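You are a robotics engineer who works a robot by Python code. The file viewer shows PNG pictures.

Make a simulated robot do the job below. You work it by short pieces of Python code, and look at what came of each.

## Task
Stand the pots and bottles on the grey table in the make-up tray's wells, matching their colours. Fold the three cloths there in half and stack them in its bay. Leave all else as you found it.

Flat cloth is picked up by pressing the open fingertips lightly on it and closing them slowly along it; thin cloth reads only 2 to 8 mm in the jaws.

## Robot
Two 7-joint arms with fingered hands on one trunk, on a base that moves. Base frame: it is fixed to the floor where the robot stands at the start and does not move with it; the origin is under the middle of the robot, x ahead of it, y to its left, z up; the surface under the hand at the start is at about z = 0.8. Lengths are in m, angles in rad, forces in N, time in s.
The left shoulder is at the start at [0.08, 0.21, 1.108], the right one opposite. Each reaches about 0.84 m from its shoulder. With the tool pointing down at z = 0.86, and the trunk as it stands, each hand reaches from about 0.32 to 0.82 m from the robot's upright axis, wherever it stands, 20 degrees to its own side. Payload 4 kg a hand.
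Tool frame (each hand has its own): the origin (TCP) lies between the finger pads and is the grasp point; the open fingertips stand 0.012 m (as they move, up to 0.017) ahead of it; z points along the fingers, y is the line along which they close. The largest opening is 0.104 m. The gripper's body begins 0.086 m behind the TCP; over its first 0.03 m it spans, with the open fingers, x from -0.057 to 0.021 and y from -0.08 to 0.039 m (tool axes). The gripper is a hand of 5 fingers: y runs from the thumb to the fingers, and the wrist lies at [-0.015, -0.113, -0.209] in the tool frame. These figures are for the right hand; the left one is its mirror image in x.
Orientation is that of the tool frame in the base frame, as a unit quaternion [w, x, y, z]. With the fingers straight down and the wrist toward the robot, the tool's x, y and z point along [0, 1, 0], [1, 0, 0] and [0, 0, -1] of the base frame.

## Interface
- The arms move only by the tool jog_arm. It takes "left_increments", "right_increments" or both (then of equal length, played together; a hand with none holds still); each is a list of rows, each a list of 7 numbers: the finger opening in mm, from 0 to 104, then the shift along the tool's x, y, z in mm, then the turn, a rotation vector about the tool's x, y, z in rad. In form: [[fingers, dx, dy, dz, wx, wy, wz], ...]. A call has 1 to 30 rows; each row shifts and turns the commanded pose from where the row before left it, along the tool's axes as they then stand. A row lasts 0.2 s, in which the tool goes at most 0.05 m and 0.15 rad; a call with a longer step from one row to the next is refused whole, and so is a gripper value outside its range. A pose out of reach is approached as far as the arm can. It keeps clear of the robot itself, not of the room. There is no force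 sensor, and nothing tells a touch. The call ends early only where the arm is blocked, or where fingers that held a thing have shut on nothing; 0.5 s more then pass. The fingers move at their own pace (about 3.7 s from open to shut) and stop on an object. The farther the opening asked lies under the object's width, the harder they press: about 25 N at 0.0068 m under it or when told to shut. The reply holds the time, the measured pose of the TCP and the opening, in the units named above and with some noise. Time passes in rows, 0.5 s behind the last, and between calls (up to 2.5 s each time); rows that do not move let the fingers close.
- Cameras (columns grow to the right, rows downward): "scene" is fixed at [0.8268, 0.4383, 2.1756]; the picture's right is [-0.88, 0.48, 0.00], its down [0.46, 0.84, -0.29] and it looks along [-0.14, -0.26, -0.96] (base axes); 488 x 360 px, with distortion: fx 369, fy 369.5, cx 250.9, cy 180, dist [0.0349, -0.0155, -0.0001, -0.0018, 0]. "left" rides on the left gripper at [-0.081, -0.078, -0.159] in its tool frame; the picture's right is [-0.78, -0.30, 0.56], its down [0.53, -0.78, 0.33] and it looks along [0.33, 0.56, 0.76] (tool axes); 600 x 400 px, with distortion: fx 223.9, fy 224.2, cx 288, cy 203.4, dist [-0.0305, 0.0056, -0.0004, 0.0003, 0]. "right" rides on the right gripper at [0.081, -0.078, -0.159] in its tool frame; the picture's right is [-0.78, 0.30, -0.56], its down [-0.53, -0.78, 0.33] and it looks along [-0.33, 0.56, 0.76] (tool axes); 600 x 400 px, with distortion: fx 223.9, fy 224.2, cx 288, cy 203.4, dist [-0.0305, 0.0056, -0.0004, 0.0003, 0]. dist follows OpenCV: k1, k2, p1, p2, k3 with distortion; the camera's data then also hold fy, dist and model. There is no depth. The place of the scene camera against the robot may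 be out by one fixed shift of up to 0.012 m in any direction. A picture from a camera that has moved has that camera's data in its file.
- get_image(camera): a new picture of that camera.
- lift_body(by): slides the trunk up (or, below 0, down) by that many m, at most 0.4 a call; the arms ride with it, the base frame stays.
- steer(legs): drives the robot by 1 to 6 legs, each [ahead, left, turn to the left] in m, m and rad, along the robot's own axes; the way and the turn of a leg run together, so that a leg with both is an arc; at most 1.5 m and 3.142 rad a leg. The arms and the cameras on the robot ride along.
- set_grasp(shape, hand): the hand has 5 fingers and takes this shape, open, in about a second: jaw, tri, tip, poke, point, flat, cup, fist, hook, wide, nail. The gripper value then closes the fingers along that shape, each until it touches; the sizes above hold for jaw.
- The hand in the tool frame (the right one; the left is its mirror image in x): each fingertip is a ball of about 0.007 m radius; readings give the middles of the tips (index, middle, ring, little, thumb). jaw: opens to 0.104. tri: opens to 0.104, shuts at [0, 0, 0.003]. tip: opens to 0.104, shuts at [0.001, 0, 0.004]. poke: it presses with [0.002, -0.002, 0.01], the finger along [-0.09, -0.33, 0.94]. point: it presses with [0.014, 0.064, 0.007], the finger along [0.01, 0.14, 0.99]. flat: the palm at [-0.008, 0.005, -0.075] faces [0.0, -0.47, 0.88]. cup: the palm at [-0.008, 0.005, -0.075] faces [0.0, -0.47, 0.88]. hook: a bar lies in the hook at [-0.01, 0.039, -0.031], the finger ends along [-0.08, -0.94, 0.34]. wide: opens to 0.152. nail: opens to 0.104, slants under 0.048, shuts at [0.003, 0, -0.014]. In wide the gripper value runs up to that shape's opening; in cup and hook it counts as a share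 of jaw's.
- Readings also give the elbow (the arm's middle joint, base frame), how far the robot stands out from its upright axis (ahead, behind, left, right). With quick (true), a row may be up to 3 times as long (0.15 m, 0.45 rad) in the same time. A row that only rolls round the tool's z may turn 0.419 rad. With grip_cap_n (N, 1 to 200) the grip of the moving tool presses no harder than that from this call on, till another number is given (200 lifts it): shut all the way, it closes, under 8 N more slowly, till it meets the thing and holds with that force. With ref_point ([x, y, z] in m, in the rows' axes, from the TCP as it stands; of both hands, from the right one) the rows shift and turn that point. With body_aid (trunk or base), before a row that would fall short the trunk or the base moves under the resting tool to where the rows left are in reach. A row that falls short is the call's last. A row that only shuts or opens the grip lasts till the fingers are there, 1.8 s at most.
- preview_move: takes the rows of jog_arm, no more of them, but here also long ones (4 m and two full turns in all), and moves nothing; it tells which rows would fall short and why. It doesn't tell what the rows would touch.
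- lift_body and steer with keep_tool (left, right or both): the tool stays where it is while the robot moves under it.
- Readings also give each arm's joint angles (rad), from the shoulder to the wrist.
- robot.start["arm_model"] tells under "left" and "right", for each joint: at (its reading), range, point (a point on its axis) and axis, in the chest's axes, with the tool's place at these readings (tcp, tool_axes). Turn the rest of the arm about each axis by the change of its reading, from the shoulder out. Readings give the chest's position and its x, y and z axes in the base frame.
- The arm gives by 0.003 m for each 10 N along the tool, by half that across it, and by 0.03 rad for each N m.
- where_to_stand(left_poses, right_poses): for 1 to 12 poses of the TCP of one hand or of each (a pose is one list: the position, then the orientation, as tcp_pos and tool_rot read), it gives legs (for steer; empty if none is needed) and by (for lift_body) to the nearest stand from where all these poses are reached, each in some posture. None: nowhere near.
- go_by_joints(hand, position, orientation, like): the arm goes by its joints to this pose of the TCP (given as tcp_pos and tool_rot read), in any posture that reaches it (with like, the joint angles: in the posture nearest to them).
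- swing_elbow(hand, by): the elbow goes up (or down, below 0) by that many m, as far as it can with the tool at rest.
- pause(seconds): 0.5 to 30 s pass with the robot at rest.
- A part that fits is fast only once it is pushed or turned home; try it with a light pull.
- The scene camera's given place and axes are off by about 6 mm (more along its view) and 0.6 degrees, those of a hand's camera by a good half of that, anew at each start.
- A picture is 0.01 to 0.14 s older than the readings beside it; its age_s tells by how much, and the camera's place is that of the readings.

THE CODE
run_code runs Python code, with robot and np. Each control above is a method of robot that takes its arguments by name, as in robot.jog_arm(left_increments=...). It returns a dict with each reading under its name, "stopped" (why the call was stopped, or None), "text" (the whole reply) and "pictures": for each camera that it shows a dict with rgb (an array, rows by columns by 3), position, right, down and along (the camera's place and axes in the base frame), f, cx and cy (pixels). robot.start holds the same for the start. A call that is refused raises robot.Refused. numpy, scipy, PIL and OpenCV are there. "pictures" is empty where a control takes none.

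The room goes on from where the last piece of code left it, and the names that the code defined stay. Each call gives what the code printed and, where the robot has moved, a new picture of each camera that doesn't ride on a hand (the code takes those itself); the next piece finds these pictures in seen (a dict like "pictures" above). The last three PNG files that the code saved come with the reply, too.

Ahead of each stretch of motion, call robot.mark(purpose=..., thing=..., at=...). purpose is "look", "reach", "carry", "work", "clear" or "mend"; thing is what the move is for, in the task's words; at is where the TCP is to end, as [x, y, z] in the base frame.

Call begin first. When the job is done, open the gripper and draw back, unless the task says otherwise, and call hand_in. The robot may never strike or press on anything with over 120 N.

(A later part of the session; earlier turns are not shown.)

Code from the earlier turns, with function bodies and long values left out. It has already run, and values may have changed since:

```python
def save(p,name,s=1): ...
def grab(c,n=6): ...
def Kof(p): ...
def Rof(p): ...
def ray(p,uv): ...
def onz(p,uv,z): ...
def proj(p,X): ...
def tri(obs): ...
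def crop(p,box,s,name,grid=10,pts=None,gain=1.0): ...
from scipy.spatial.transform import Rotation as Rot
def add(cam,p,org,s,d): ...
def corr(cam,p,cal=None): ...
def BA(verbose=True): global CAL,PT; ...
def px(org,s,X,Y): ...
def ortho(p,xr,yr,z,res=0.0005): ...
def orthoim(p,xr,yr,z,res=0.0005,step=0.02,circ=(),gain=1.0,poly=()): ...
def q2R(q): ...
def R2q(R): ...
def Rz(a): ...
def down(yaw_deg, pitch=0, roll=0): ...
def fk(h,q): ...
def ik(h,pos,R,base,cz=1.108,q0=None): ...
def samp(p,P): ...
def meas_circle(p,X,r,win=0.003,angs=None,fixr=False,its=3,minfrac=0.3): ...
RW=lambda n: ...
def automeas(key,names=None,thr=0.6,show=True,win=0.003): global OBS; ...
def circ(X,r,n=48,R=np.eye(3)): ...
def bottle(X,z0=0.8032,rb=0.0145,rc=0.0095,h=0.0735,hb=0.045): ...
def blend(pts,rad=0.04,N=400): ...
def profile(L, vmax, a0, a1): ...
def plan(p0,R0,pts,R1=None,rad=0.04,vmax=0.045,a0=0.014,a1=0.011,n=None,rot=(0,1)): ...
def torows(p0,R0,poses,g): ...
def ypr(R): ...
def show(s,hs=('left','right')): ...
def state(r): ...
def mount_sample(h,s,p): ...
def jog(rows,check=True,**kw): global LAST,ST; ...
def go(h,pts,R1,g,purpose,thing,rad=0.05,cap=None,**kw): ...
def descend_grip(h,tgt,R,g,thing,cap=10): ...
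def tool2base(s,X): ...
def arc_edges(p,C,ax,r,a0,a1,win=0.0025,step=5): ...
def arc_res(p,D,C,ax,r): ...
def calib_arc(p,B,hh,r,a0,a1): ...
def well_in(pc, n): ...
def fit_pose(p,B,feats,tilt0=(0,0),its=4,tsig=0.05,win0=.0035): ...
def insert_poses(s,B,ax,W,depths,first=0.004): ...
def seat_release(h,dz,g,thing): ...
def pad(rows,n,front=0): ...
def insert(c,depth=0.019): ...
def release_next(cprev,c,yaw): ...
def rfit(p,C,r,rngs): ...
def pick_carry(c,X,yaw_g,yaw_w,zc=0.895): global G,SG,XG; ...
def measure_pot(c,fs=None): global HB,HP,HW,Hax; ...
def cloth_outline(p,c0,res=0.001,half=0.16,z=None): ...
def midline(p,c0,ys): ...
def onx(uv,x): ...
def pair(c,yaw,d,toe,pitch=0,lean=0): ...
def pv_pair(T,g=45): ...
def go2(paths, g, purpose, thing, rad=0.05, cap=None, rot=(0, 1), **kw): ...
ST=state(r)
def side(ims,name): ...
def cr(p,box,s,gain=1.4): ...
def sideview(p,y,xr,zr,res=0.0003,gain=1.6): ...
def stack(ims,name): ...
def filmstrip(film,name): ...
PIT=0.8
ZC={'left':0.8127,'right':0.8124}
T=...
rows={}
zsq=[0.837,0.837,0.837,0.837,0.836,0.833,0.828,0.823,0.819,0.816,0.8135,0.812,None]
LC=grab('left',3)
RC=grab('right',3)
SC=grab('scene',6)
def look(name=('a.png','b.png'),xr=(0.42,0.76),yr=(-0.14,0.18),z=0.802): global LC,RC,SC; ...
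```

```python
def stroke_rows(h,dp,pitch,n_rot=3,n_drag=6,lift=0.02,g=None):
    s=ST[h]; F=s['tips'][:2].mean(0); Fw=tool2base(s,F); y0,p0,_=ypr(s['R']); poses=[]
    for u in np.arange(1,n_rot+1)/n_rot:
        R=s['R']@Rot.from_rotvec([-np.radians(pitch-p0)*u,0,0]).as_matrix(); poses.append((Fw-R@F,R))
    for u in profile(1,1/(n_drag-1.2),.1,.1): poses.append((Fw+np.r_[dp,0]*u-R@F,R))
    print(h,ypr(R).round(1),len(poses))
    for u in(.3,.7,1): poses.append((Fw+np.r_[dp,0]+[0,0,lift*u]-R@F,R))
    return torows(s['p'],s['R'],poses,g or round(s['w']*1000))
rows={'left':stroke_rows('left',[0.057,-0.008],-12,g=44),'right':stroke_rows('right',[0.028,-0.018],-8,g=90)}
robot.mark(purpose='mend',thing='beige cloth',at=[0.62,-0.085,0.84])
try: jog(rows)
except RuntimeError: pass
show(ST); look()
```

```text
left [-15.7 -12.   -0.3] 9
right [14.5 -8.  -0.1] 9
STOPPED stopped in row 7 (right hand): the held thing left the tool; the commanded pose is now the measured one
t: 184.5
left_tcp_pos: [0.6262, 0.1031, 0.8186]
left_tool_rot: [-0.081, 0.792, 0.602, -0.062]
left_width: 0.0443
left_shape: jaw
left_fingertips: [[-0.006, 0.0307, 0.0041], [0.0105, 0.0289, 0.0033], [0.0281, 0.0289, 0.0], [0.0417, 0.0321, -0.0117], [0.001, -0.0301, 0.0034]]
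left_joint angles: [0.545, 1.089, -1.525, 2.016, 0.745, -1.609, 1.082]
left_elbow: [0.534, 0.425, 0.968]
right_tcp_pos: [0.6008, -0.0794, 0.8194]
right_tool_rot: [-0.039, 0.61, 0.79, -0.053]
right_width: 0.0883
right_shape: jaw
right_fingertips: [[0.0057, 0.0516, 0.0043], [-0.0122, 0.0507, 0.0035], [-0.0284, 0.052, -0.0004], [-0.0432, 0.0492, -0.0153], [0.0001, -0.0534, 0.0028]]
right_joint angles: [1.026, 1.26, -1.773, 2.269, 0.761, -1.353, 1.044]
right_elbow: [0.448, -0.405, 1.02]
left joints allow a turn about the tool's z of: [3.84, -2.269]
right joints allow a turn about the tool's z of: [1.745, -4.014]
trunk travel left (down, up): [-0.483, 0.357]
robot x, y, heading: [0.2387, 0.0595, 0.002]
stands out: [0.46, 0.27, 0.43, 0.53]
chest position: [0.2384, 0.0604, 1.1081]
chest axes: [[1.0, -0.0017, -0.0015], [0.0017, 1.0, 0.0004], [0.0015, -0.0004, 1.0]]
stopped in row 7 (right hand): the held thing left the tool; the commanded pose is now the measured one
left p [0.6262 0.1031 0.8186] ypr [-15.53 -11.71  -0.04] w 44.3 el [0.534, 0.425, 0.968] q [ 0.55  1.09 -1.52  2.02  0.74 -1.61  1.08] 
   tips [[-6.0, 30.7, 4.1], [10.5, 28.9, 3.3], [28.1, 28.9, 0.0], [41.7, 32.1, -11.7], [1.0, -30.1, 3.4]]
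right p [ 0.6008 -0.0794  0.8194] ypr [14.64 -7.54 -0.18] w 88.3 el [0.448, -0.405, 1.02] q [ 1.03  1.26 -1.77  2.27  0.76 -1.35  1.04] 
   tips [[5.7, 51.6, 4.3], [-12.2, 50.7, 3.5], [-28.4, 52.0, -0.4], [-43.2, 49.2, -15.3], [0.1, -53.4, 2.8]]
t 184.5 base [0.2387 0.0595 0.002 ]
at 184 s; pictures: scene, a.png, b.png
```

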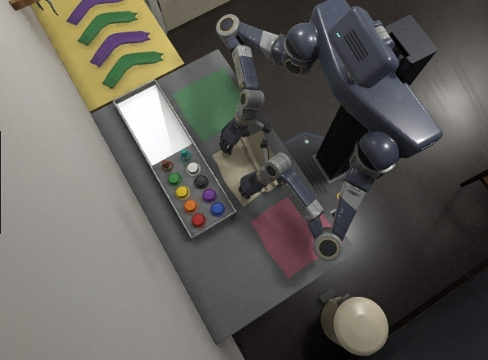

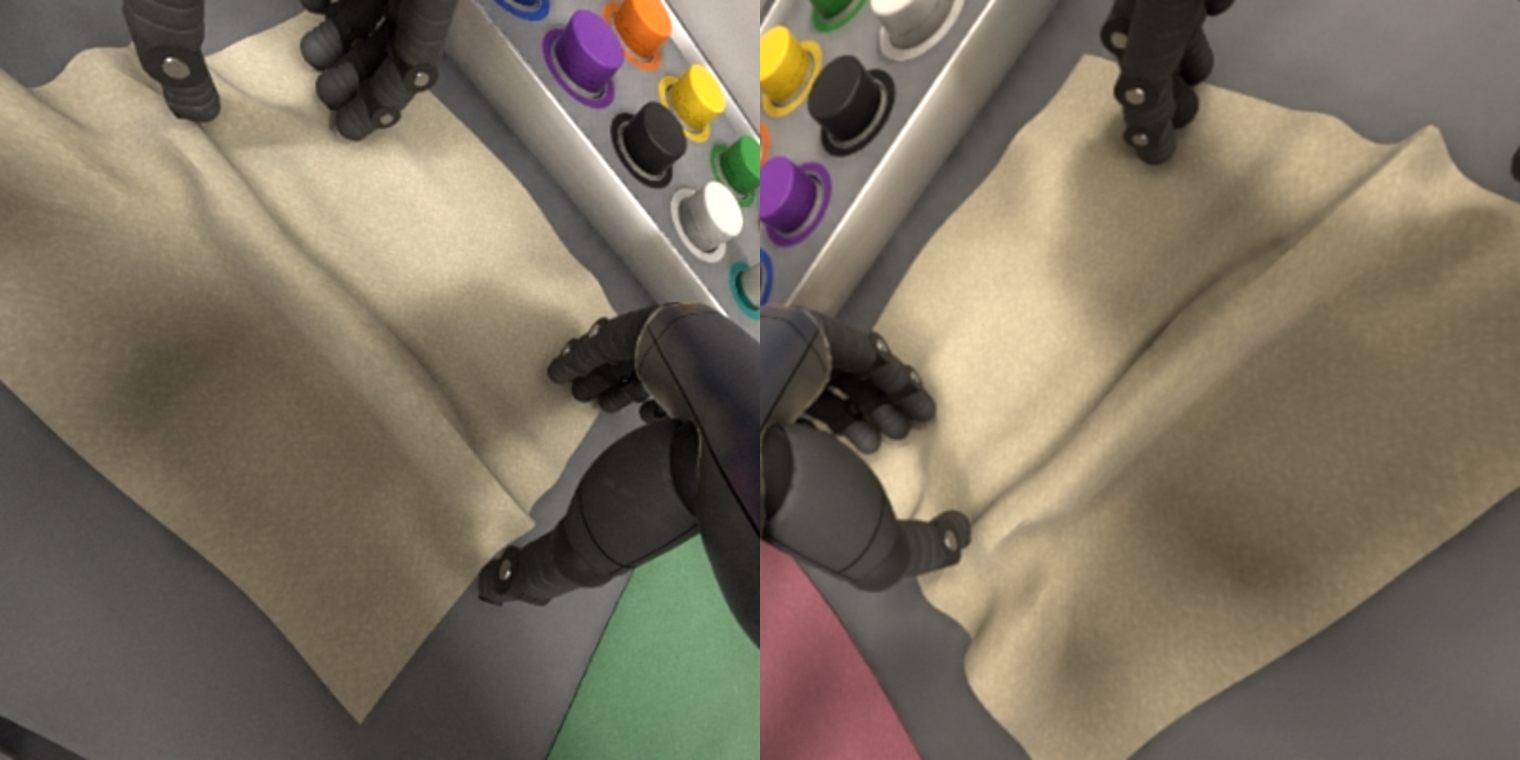

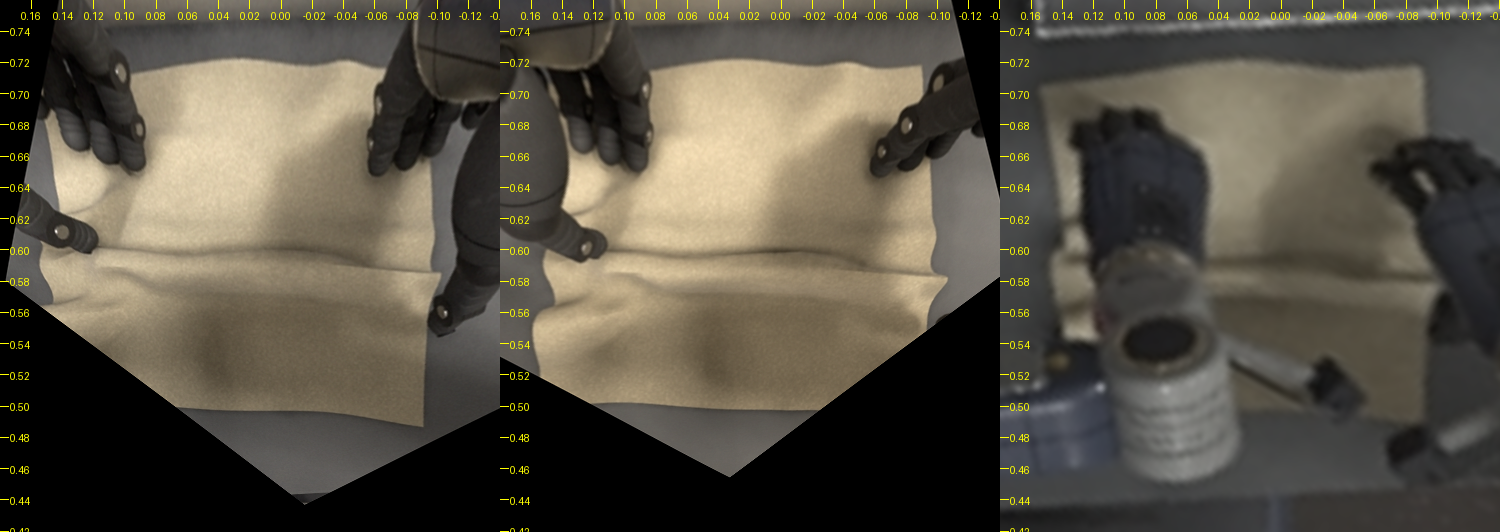

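```python
robot.mark(purpose='mend',thing='beige cloth',at=[0.49,-0.07,0.85])
go2({'left':([[0.618,0.115,0.85]],down(-10,-8)),'right':([[0.608,-0.068,0.85]],down(10,-8))},24,'mend','beige cloth',vmax=.012,a0=.008,a1=.006)
r=robot.steer(legs=[[-0.11,0,0]]); ST=state(r); show(ST)
look()
```

```text
left p [0.5059 0.1143 0.8504] ypr [-10.16  -8.08   0.18] w 25.4 el [0.425, 0.427, 0.974] q [ 0.55  1.11 -1.47  2.13  0.72 -1.74  1.2 ] 
   tips [[-5.5, 19.2, 2.3], [11.3, 18.7, 4.8], [26.4, 18.9, 0.7], [43.3, 22.0, -11.7], [0.2, -20.2, 3.3]]
right p [ 0.4957 -0.0688  0.8504] ypr [ 9.68 -7.98  0.02] w 23.8 el [0.365, -0.39, 1.027] q [ 0.91  1.29 -1.62  2.26  0.86 -1.5   1.15] 
   tips [[6.1, 19.4, 3.6], [-11.1, 20.0, 3.3], [-26.9, 19.0, 0.1], [-42.9, 22.0, -12.0], [-0.2, -20.0, 2.9]]
t 187.6 base [ 0.1249  0.0642 -0.004 ]
at 188 s; pictures: scene, a.png, b.png
```

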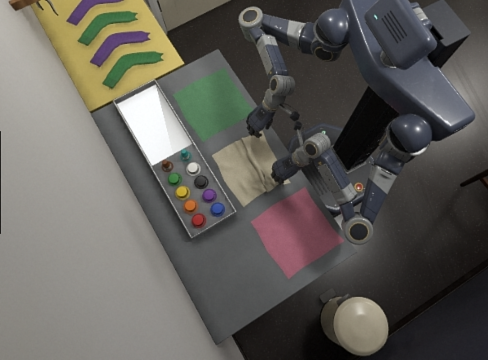

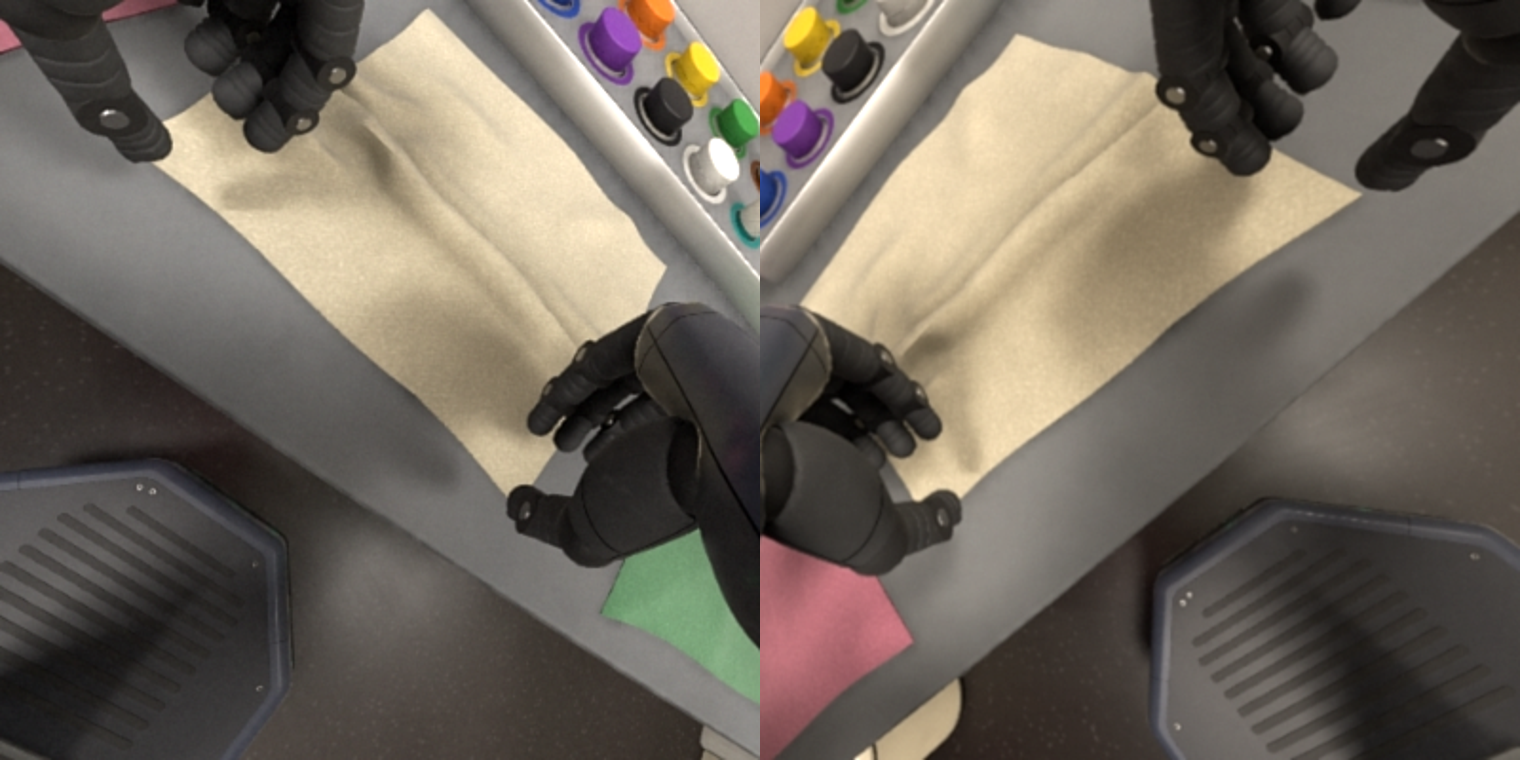

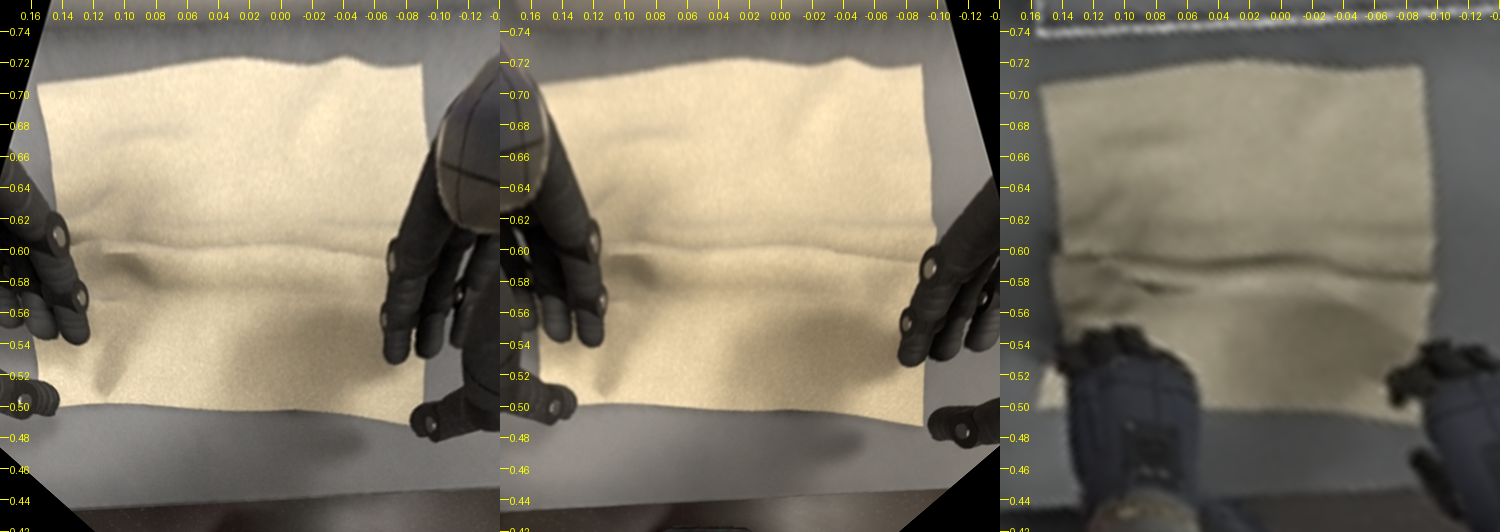

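```python
def stroke(spec,zF=0.8066,g=24,after=None,purpose='mend',thing='beige cloth',n_drag=7):
    rows={}
    for h,(a,b,R) in spec.items():
        s=ST[h]; F=s['tips'][:2].mean(0); off=R@F
        A=np.r_[a,zF]-off; Bq=np.r_[b,zF]-off
        poses=plan(s['p'],s['R'],[np.r_[A[:2],max(s['p'][2]-.015,A[2]+.015)],A],R,rad=.012,vmax=.014,a0=.008,a1=.003,n=7)
        u=(1-np.cos(np.pi*np.arange(1,n_drag+1)/n_drag))/2
        poses+=[(A+(Bq-A)*t,R) for t in u]
        poses+=[(Bq+[0,0,z],R) for z in(.005,.015)]
        if after: poses+=plan(poses[-1][0],R,[Bq+[0,0,.035],after[h][0]],after[h][1],rad=.02,n=6)
        rows[h]=torows(s['p'],s['R'],poses,[g]*(9+n_drag)+[after['g'] if after else g])
    robot.mark(purpose=purpose,thing=thing,at=list(map(float,poses[-1][0])))
    jog(rows)
D=0.10; TOE=8
T=pair([0.586,0.026,0.845],0,D,TOE,PIT); T['g']=40
try: stroke({'left':((0.520,0.122),(0.472,0.124),down(-10,-8)),'right':((0.512,-0.066),(0.484,-0.070),down(10,-8))},after=T)
except RuntimeError: pass
show(ST); look()
```

```text
left p [0.5873 0.1259 0.845 ] ypr [-7.87  0.64  0.21] w 40.8 el [0.414, 0.439, 0.972] q [ 0.61  1.1  -1.49  1.98  0.56 -1.54  1.1 ] 
   tips [[-6.2, 27.0, 3.3], [11.0, 27.0, 3.1], [27.0, 26.7, -0.1], [43.0, 29.6, -12.4], [0.5, -28.1, 2.5]]
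right p [ 0.5868 -0.0745  0.8442] ypr [ 8.28  0.72 -0.13] w 39.7 el [0.368, -0.386, 1.02] q [ 0.89  1.27 -1.63  2.05  0.71 -1.32  1.06] 
   tips [[6.2, 26.5, 4.1], [-10.9, 26.9, 3.8], [-27.0, 26.4, 0.5], [-42.7, 30.0, -12.3], [-0.2, -27.5, 3.0]]
t 192.4 base [ 0.1249  0.0642 -0.004 ]
at 192 s; pictures: scene, a.png, b.png
```

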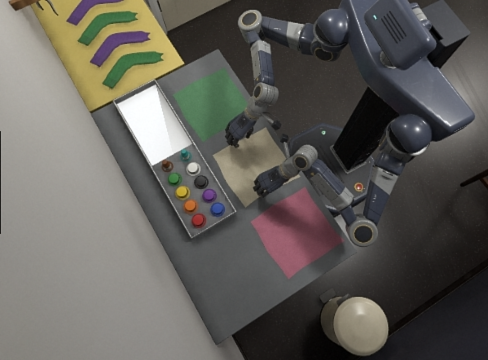

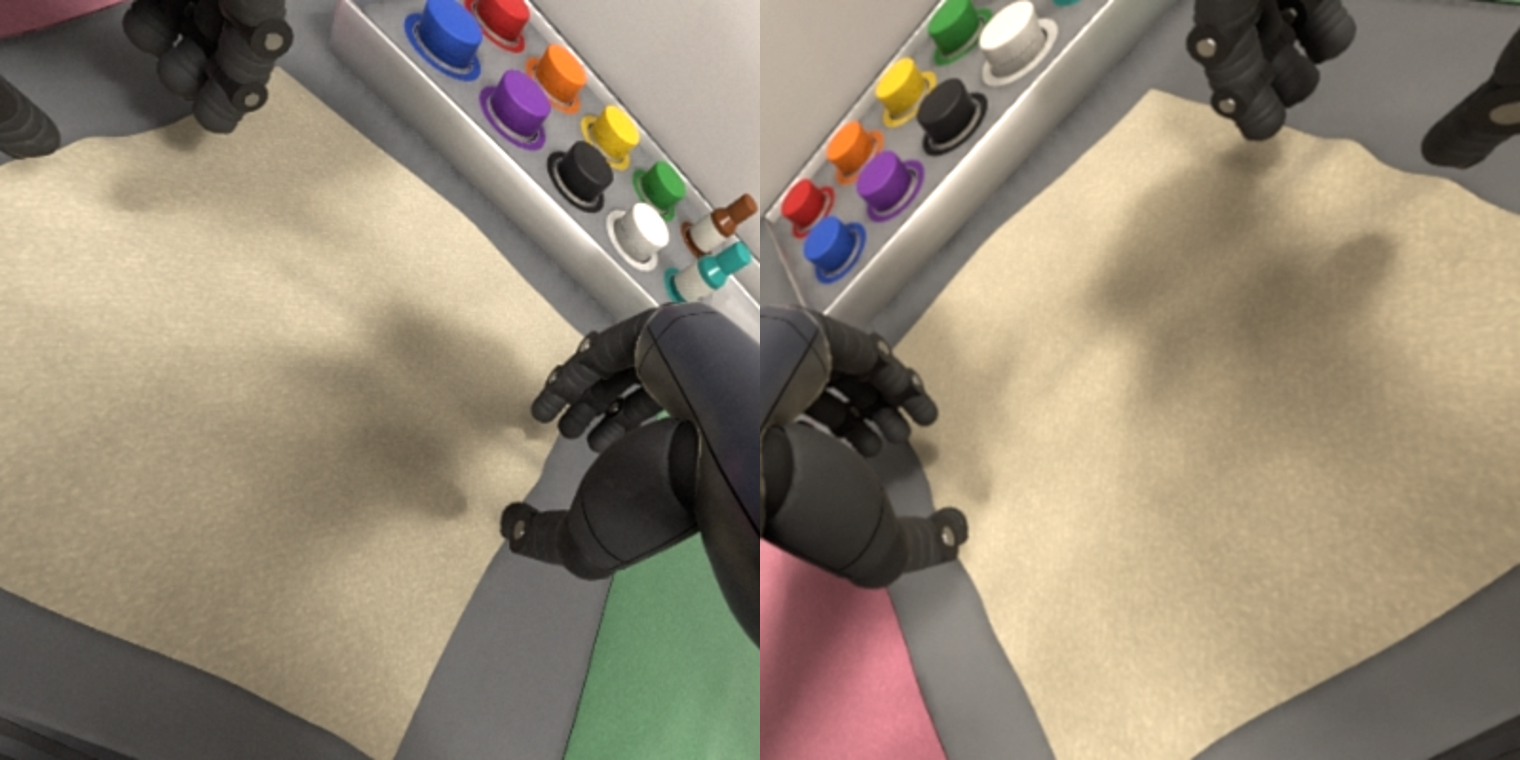

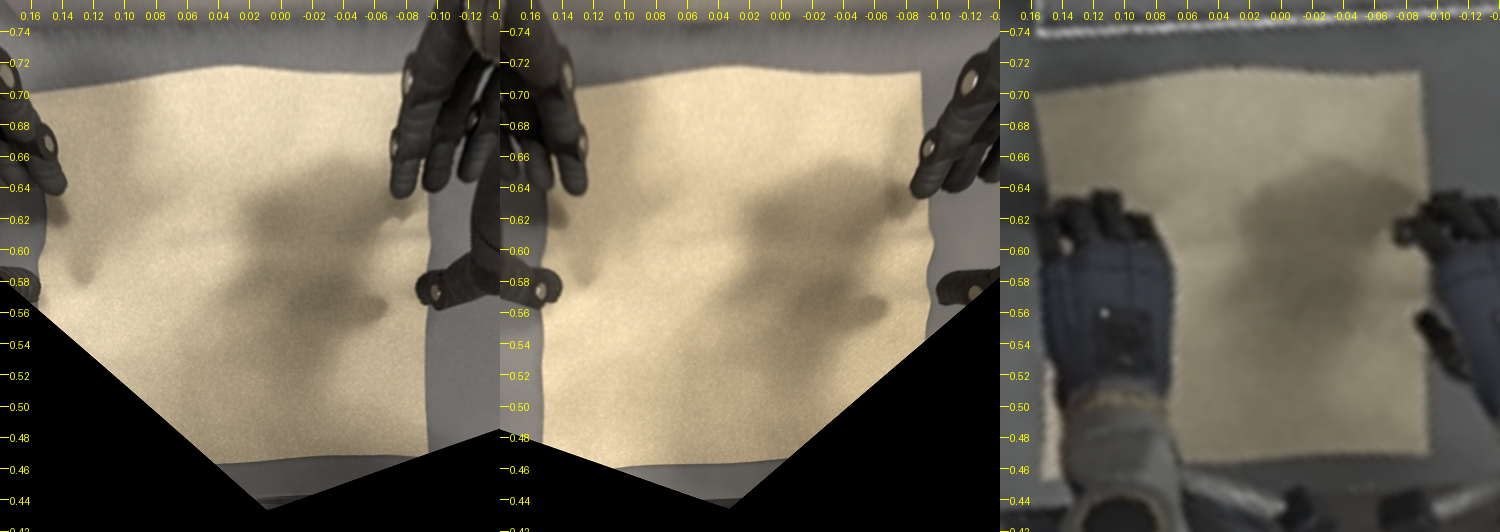

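```python
def press(c,yaw,g=40,pre=0.0018,thing='beige cloth'):
    T=pair([c[0],c[1],0],yaw,D,TOE,PIT); rows={}
    for h in T:
        s=ST[h]; A=np.r_[T[h][0][:2],ZC[h]-pre]; T[h]=(A,T[h][1])
        rows[h]=torows(s['p'],s['R'],plan(s['p'],s['R'],[A+[0,0,.015],A],T[h][1],rad=.012,vmax=.012,a0=.008,a1=.0025,n=6),g)
    robot.mark(purpose='reach',thing=thing,at=list(map(float,T['right'][0])))
    jog(rows); return T
def zoom(name='a.png'):
    global LC,RC
    LC=grab('left',2);RC=grab('right',2)
    side([cr(RC,(0,0,330,330),2.2),cr(LC,(270,0,600,330),2.2)],name)
D=0.098
T=press((0.585,0.030),3.2); show(ST)
robot.mark(purpose='work',thing='beige cloth',at=list(map(float,T['right'][0])))
try: jog({h:[[15,0,0,0,0,0,0]] for h in T})
except RuntimeError: pass
show(ST); zoom()
```

```text
left p [0.579  0.1281 0.8123] ypr [-4.94  0.73 -0.05] w 41.0 el [0.401, 0.441, 0.955] q [ 0.64  1.04 -1.59  1.98  0.46 -1.51  1.17] 
   tips [[-6.2, 27.0, 3.3], [11.0, 27.0, 3.1], [27.0, 26.7, -0.1], [43.0, 29.6, -12.4], [0.5, -28.1, 2.5]]
right p [ 0.5908 -0.0668  0.8126] ypr [11.12  0.48 -0.05] w 40.2 el [0.367, -0.382, 1.008] q [ 0.89  1.22 -1.71  2.    0.65 -1.22  1.03] 
   tips [[6.2, 26.5, 4.1], [-10.9, 26.9, 3.8], [-27.0, 26.4, 0.5], [-42.7, 30.0, -12.3], [-0.2, -27.5, 3.0]]
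t 194.1 base [ 0.1248  0.0642 -0.004 ]
STOPPED stopped in row 1 (left hand): the held thing left the tool; the commanded pose is now the measured one
t: 196.0
left_tcp_pos: [0.5816, 0.1282, 0.8138]
left_tool_rot: [0.008, 0.737, 0.676, 0.005]
left_width: 0.0149
left_shape: jaw
left_fingertips: [[-0.0064, 0.0154, 0.004], [0.0111, 0.0135, 0.004], [0.028, 0.0147, 0.0005], [0.0425, 0.0169, -0.0121], [-0.0018, -0.0163, 0.003]]
left_joint angles: [0.642, 1.038, -1.588, 1.981, 0.452, -1.504, 1.173]
left_elbow: [0.402, 0.441, 0.956]
right_tcp_pos: [0.5907, -0.0673, 0.8124]
right_tool_rot: [0.004, 0.635, 0.772, 0.003]
right_width: 0.0062
right_shape: jaw
right_fingertips: [[0.0059, 0.0077, 0.0045], [-0.0109, 0.0102, 0.0034], [-0.0271, 0.0049, 0.0001], [-0.0414, 0.0076, -0.0123], [0.0001, -0.0069, 0.002]]
right_joint angles: [0.89, 1.222, -1.714, 2.002, 0.641, -1.218, 1.03]
right_elbow: [0.366, -0.382, 1.008]
left joints allow a turn about the tool's z of: [3.84, -1.745]
right joints allow a turn about the tool's z of: [2.094, -3.665]
trunk travel left (down, up): [-0.483, 0.357]
robot x, y, heading: [0.1249, 0.0642, -0.004]
stands out: [0.52, 0.27, 0.45, 0.51]
chest position: [0.128, 0.0606, 1.1076]
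chest axes: [[1.0, -0.0037, -0.0026], [0.0037, 1.0, 0.0004], [0.0026, -0.0004, 1.0]]
stopped in row 1 (left hand): the held thing left the tool; the commanded pose is now the measured one
left p [0.5816 0.1282 0.8138] ypr [-4.94  1.06 -0.2 ] w 14.9 el [0.402, 0.441, 0.956] q [ 0.64  1.04 -1.59  1.98  0.45 -1.5   1.17] 
   tips [[-6.4, 15.4, 4.0], [11.1, 13.5, 4.0], [28.0, 14.7, 0.5], [42.5, 16.9, -12.1], [-1.8, -16.3, 3.0]]
right p [ 0.5907 -0.0673  0.8124] ypr [11.12  0.56 -0.14] w 6.2 el [0.366, -0.382, 1.008] q [ 0.89  1.22 -1.71  2.    0.64 -1.22  1.03] 
   tips [[5.9, 7.7, 4.5], [-10.9, 10.2, 3.4], [-27.1, 4.9, 0.1], [-41.4, 7.6, -12.3], [0.1, -6.9, 2.0]]
t 196.0 base [ 0.1249  0.0642 -0.004 ]
at 196 s; pictures: scene, a.png
```

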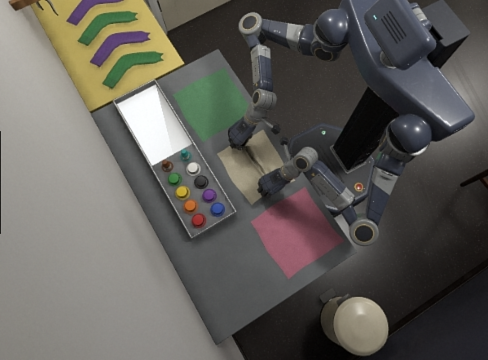

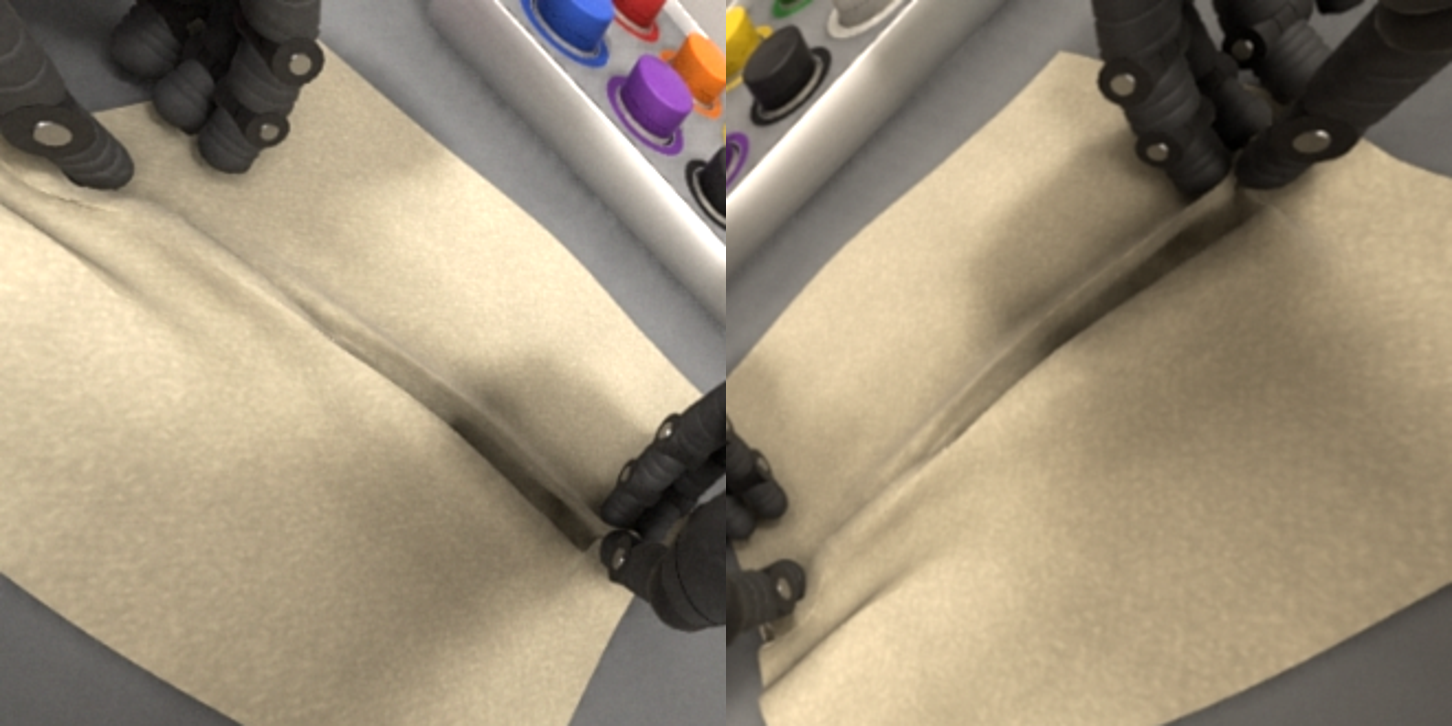

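```python
LC=grab('left',8);RC=grab('right',8);SC=grab('scene',6)
stack([cr(RC,(0,20,180,150),7,1.6)],'a.png')
side([cr(LC,(250,200,400,340),5,1.6),cr(LC,(440,20,600,160),5,1.6)],'b.png')
xr=(0.42,0.76);yr=(-0.14,0.18)
side([orthoim(corr('right',RC),xr,yr,.802,0.00064,0.02,gain=1.4),orthoim(corr('left',LC),xr,yr,.802,0.00064,0.02,gain=1.4),orthoim(corr('scene',SC),xr,yr,.802,0.00064,0.02)],'c.png')
```

```text
at 196 s; pictures: a.png, b.png, c.png
```

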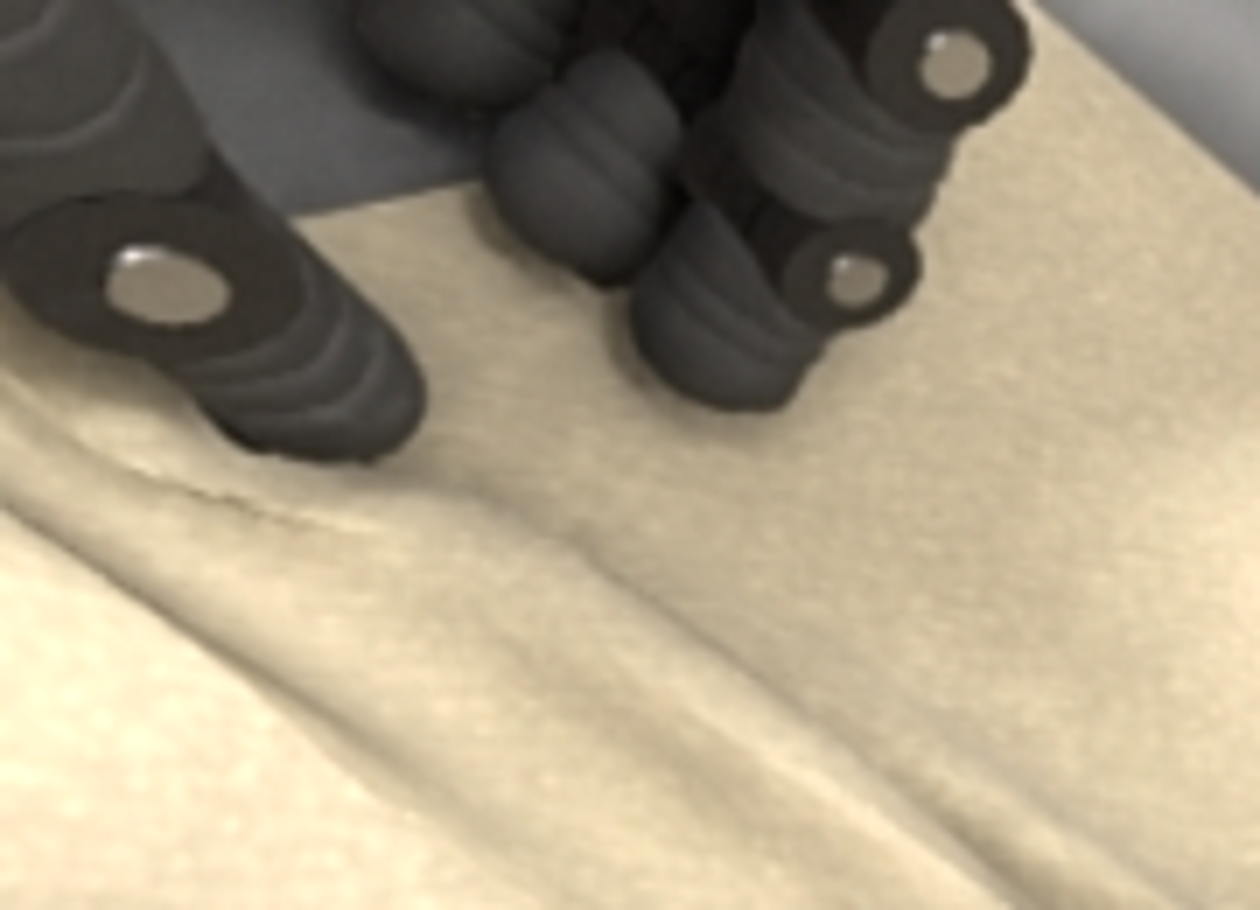

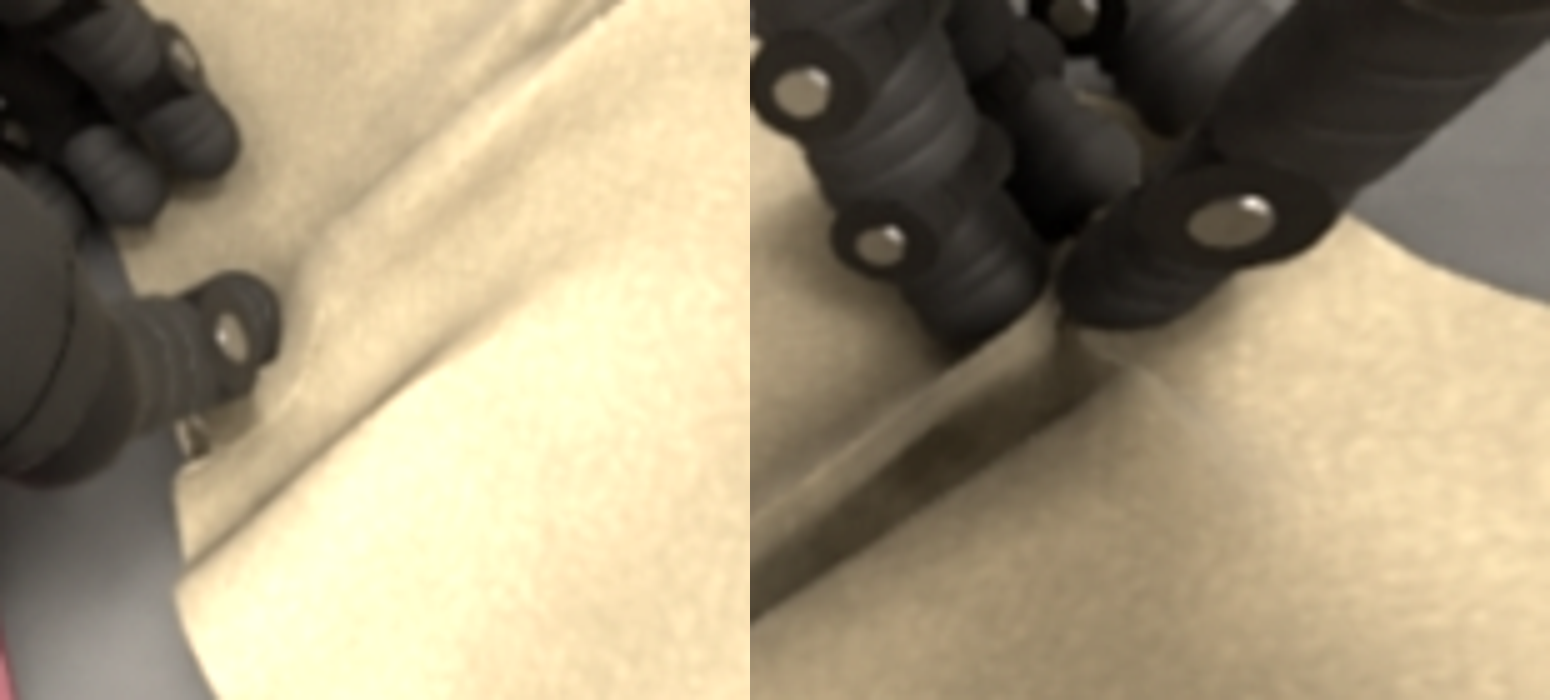

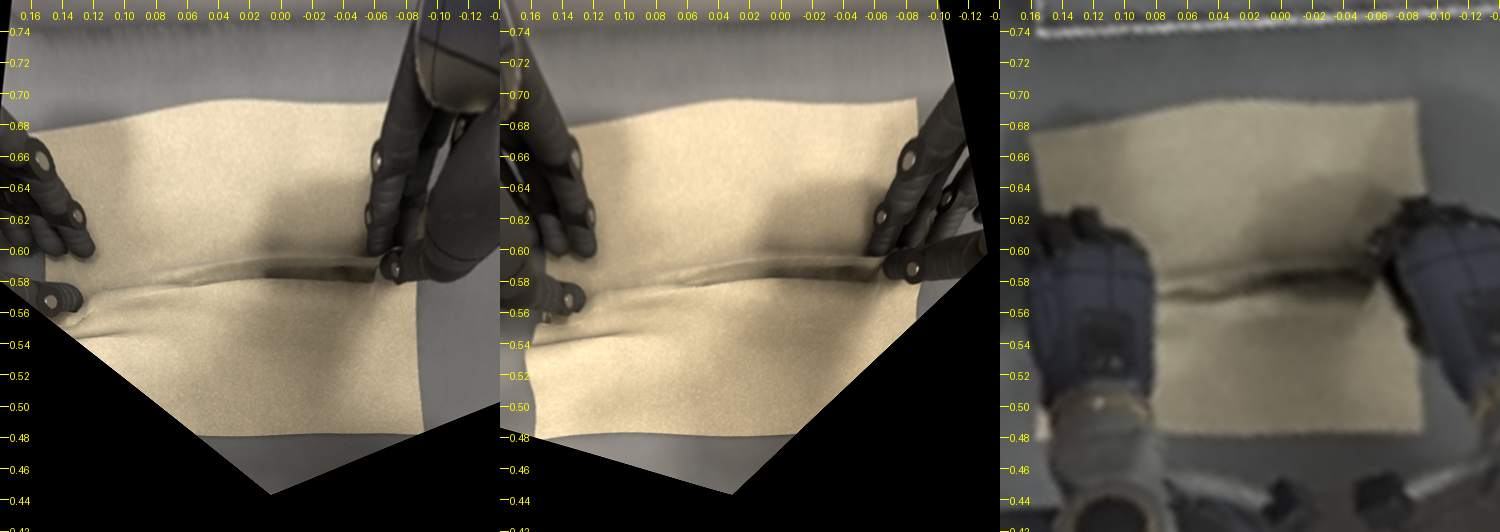

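```python
robot.mark(purpose='work',thing='beige cloth',at=[0.5907,-0.0673,0.8124])
try: jog({'right':[[0,0,0,0,0,0,0]]},grip_cap_n=12)
except RuntimeError: pass
show(ST,['right'])
h='left'; p=ST[h]['p']
go(h,[np.r_[p[:2],0.836],[0.50,0.128,0.836]],down(-6,-8),24,'mend','beige cloth',rad=.015,vmax=.03,a0=.008,a1=.008)
A={'left':(np.array([0.557,0.128,0.84]),down(-5,PIT)),'g':40}
try: stroke({'left':((0.515,0.128),(0.475,0.128),down(-6,-8))},after=A,n_drag=6)
except RuntimeError: pass
show(ST); look()
```

```text
right p [ 0.5907 -0.067   0.8132] ypr [11.12  0.72 -0.15] w 0.8 el [0.366, -0.382, 1.008] q [ 0.89  1.22 -1.71  2.    0.64 -1.22  1.03] 
   tips [[6.0, 7.1, 3.5], [-11.0, 6.7, 2.5], [-27.4, 3.3, 0.4], [-42.2, 3.8, -11.7], [0.3, -5.0, 1.9]]
t 197.1 base [ 0.1248  0.0642 -0.004 ]
left p [0.5573 0.1274 0.84  ] ypr [-5.11  0.56  0.11] w 37.8 el [0.414, 0.443, 0.976] q [ 0.62  1.12 -1.57  2.08  0.53 -1.6   1.24] 
   tips [[-6.2, 27.4, 4.9], [11.1, 26.7, 4.4], [28.5, 27.2, 1.9], [43.0, 29.7, -12.0], [-0.2, -28.1, 3.1]]
right p [ 0.5908 -0.0672  0.8131] ypr [11.12  0.72 -0.15] w 0.8 el [0.366, -0.382, 1.008] q [ 0.89  1.22 -1.71  2.    0.64 -1.22  1.03] 
   tips [[7.1, 7.1, 4.1], [-10.1, 6.2, 2.8], [-27.4, 0.8, -0.4], [-43.4, 2.5, -12.2], [1.3, -5.6, 1.9]]
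t 203.6 base [ 0.1249  0.0642 -0.004 ]
at 204 s; pictures: scene, a.png, b.png
```

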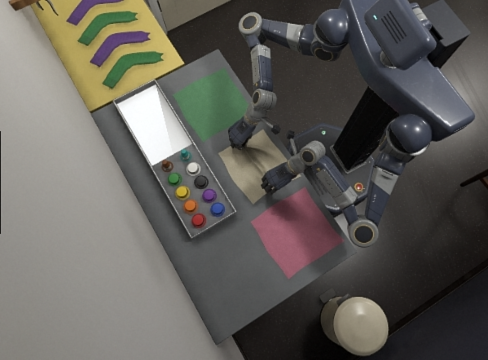

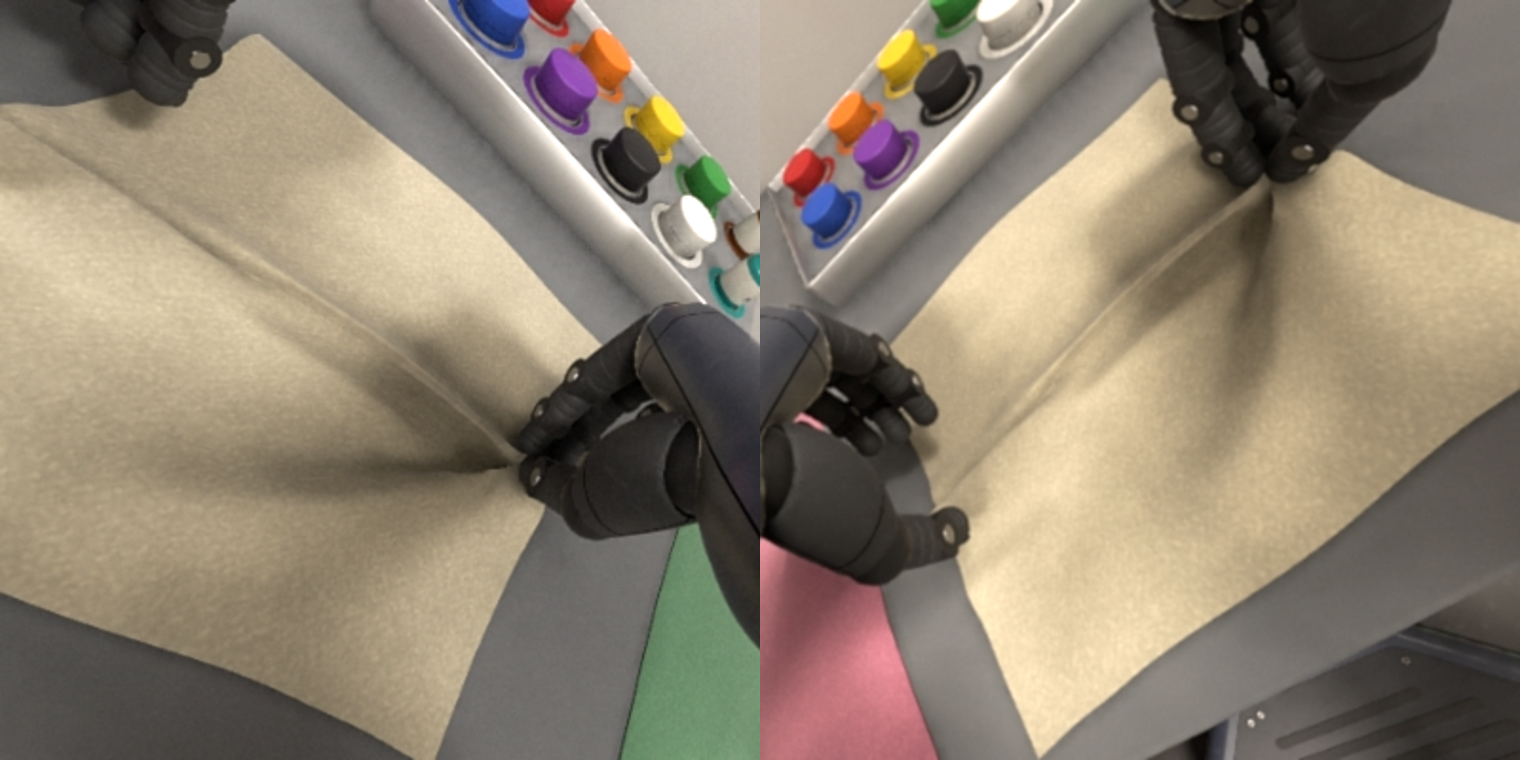

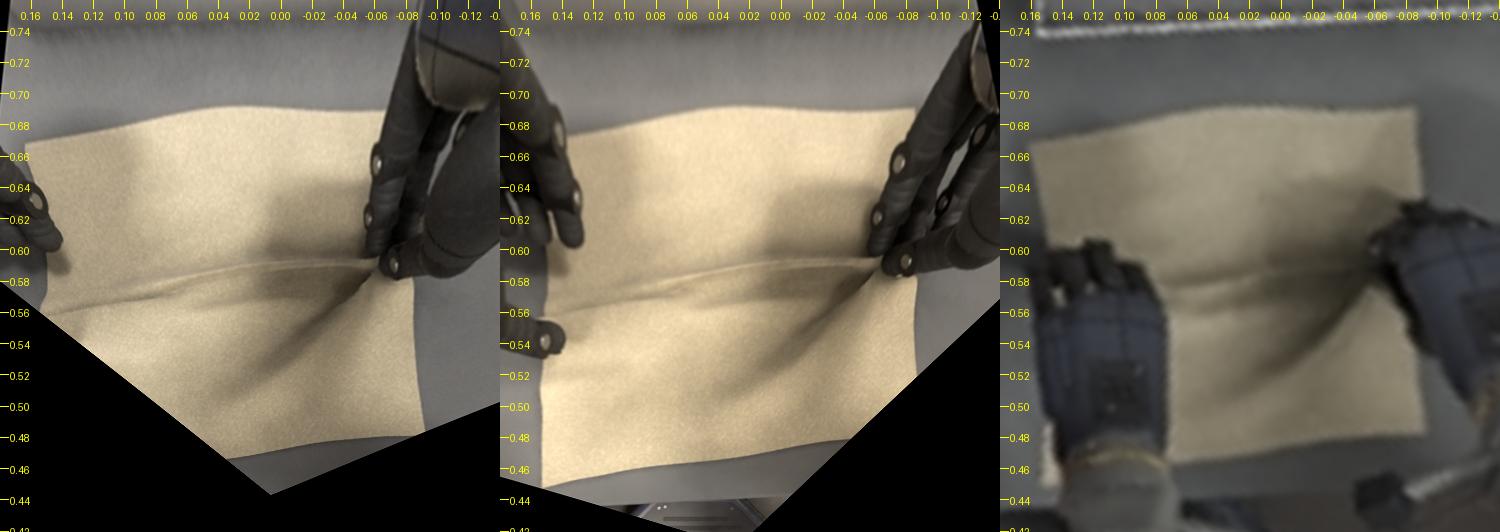

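```python
h='left'; p=ST[h]['p']
go(h,[[0.61,0.128,0.834]],down(-6,-8),30,'mend','beige cloth',vmax=.03,a0=.01,a1=.008)
A={'left':(np.array([0.578,0.128,0.84]),down(-5,PIT)),'g':40}
try: stroke({'left':((0.640,0.130),(0.674,0.128),down(-6,-8))},after=A,n_drag=5,g=30,zF=0.8064)
except RuntimeError: pass
show(ST); look()
```

```text
left p [0.5778 0.1285 0.8402] ypr [-4.94  0.89 -0.04] w 39.4 el [0.416, 0.443, 0.98] q [ 0.62  1.13 -1.55  2.02  0.55 -1.55  1.21] 
   tips [[-6.2, 26.7, 5.0], [11.5, 27.0, 3.8], [27.6, 27.9, 0.7], [43.4, 28.8, -11.9], [0.1, -27.6, 2.9]]
right p [ 0.5907 -0.0671  0.8131] ypr [11.12  0.72 -0.15] w 0.8 el [0.366, -0.382, 1.008] q [ 0.89  1.22 -1.71  2.    0.64 -1.22  1.03] 
   tips [[7.1, 7.1, 4.1], [-10.1, 6.2, 2.8], [-27.4, 0.8, -0.4], [-43.4, 2.5, -12.2], [1.3, -5.6, 1.9]]
t 209.2 base [ 0.1249  0.0642 -0.004 ]
at 209 s; pictures: scene, a.png, b.png
```

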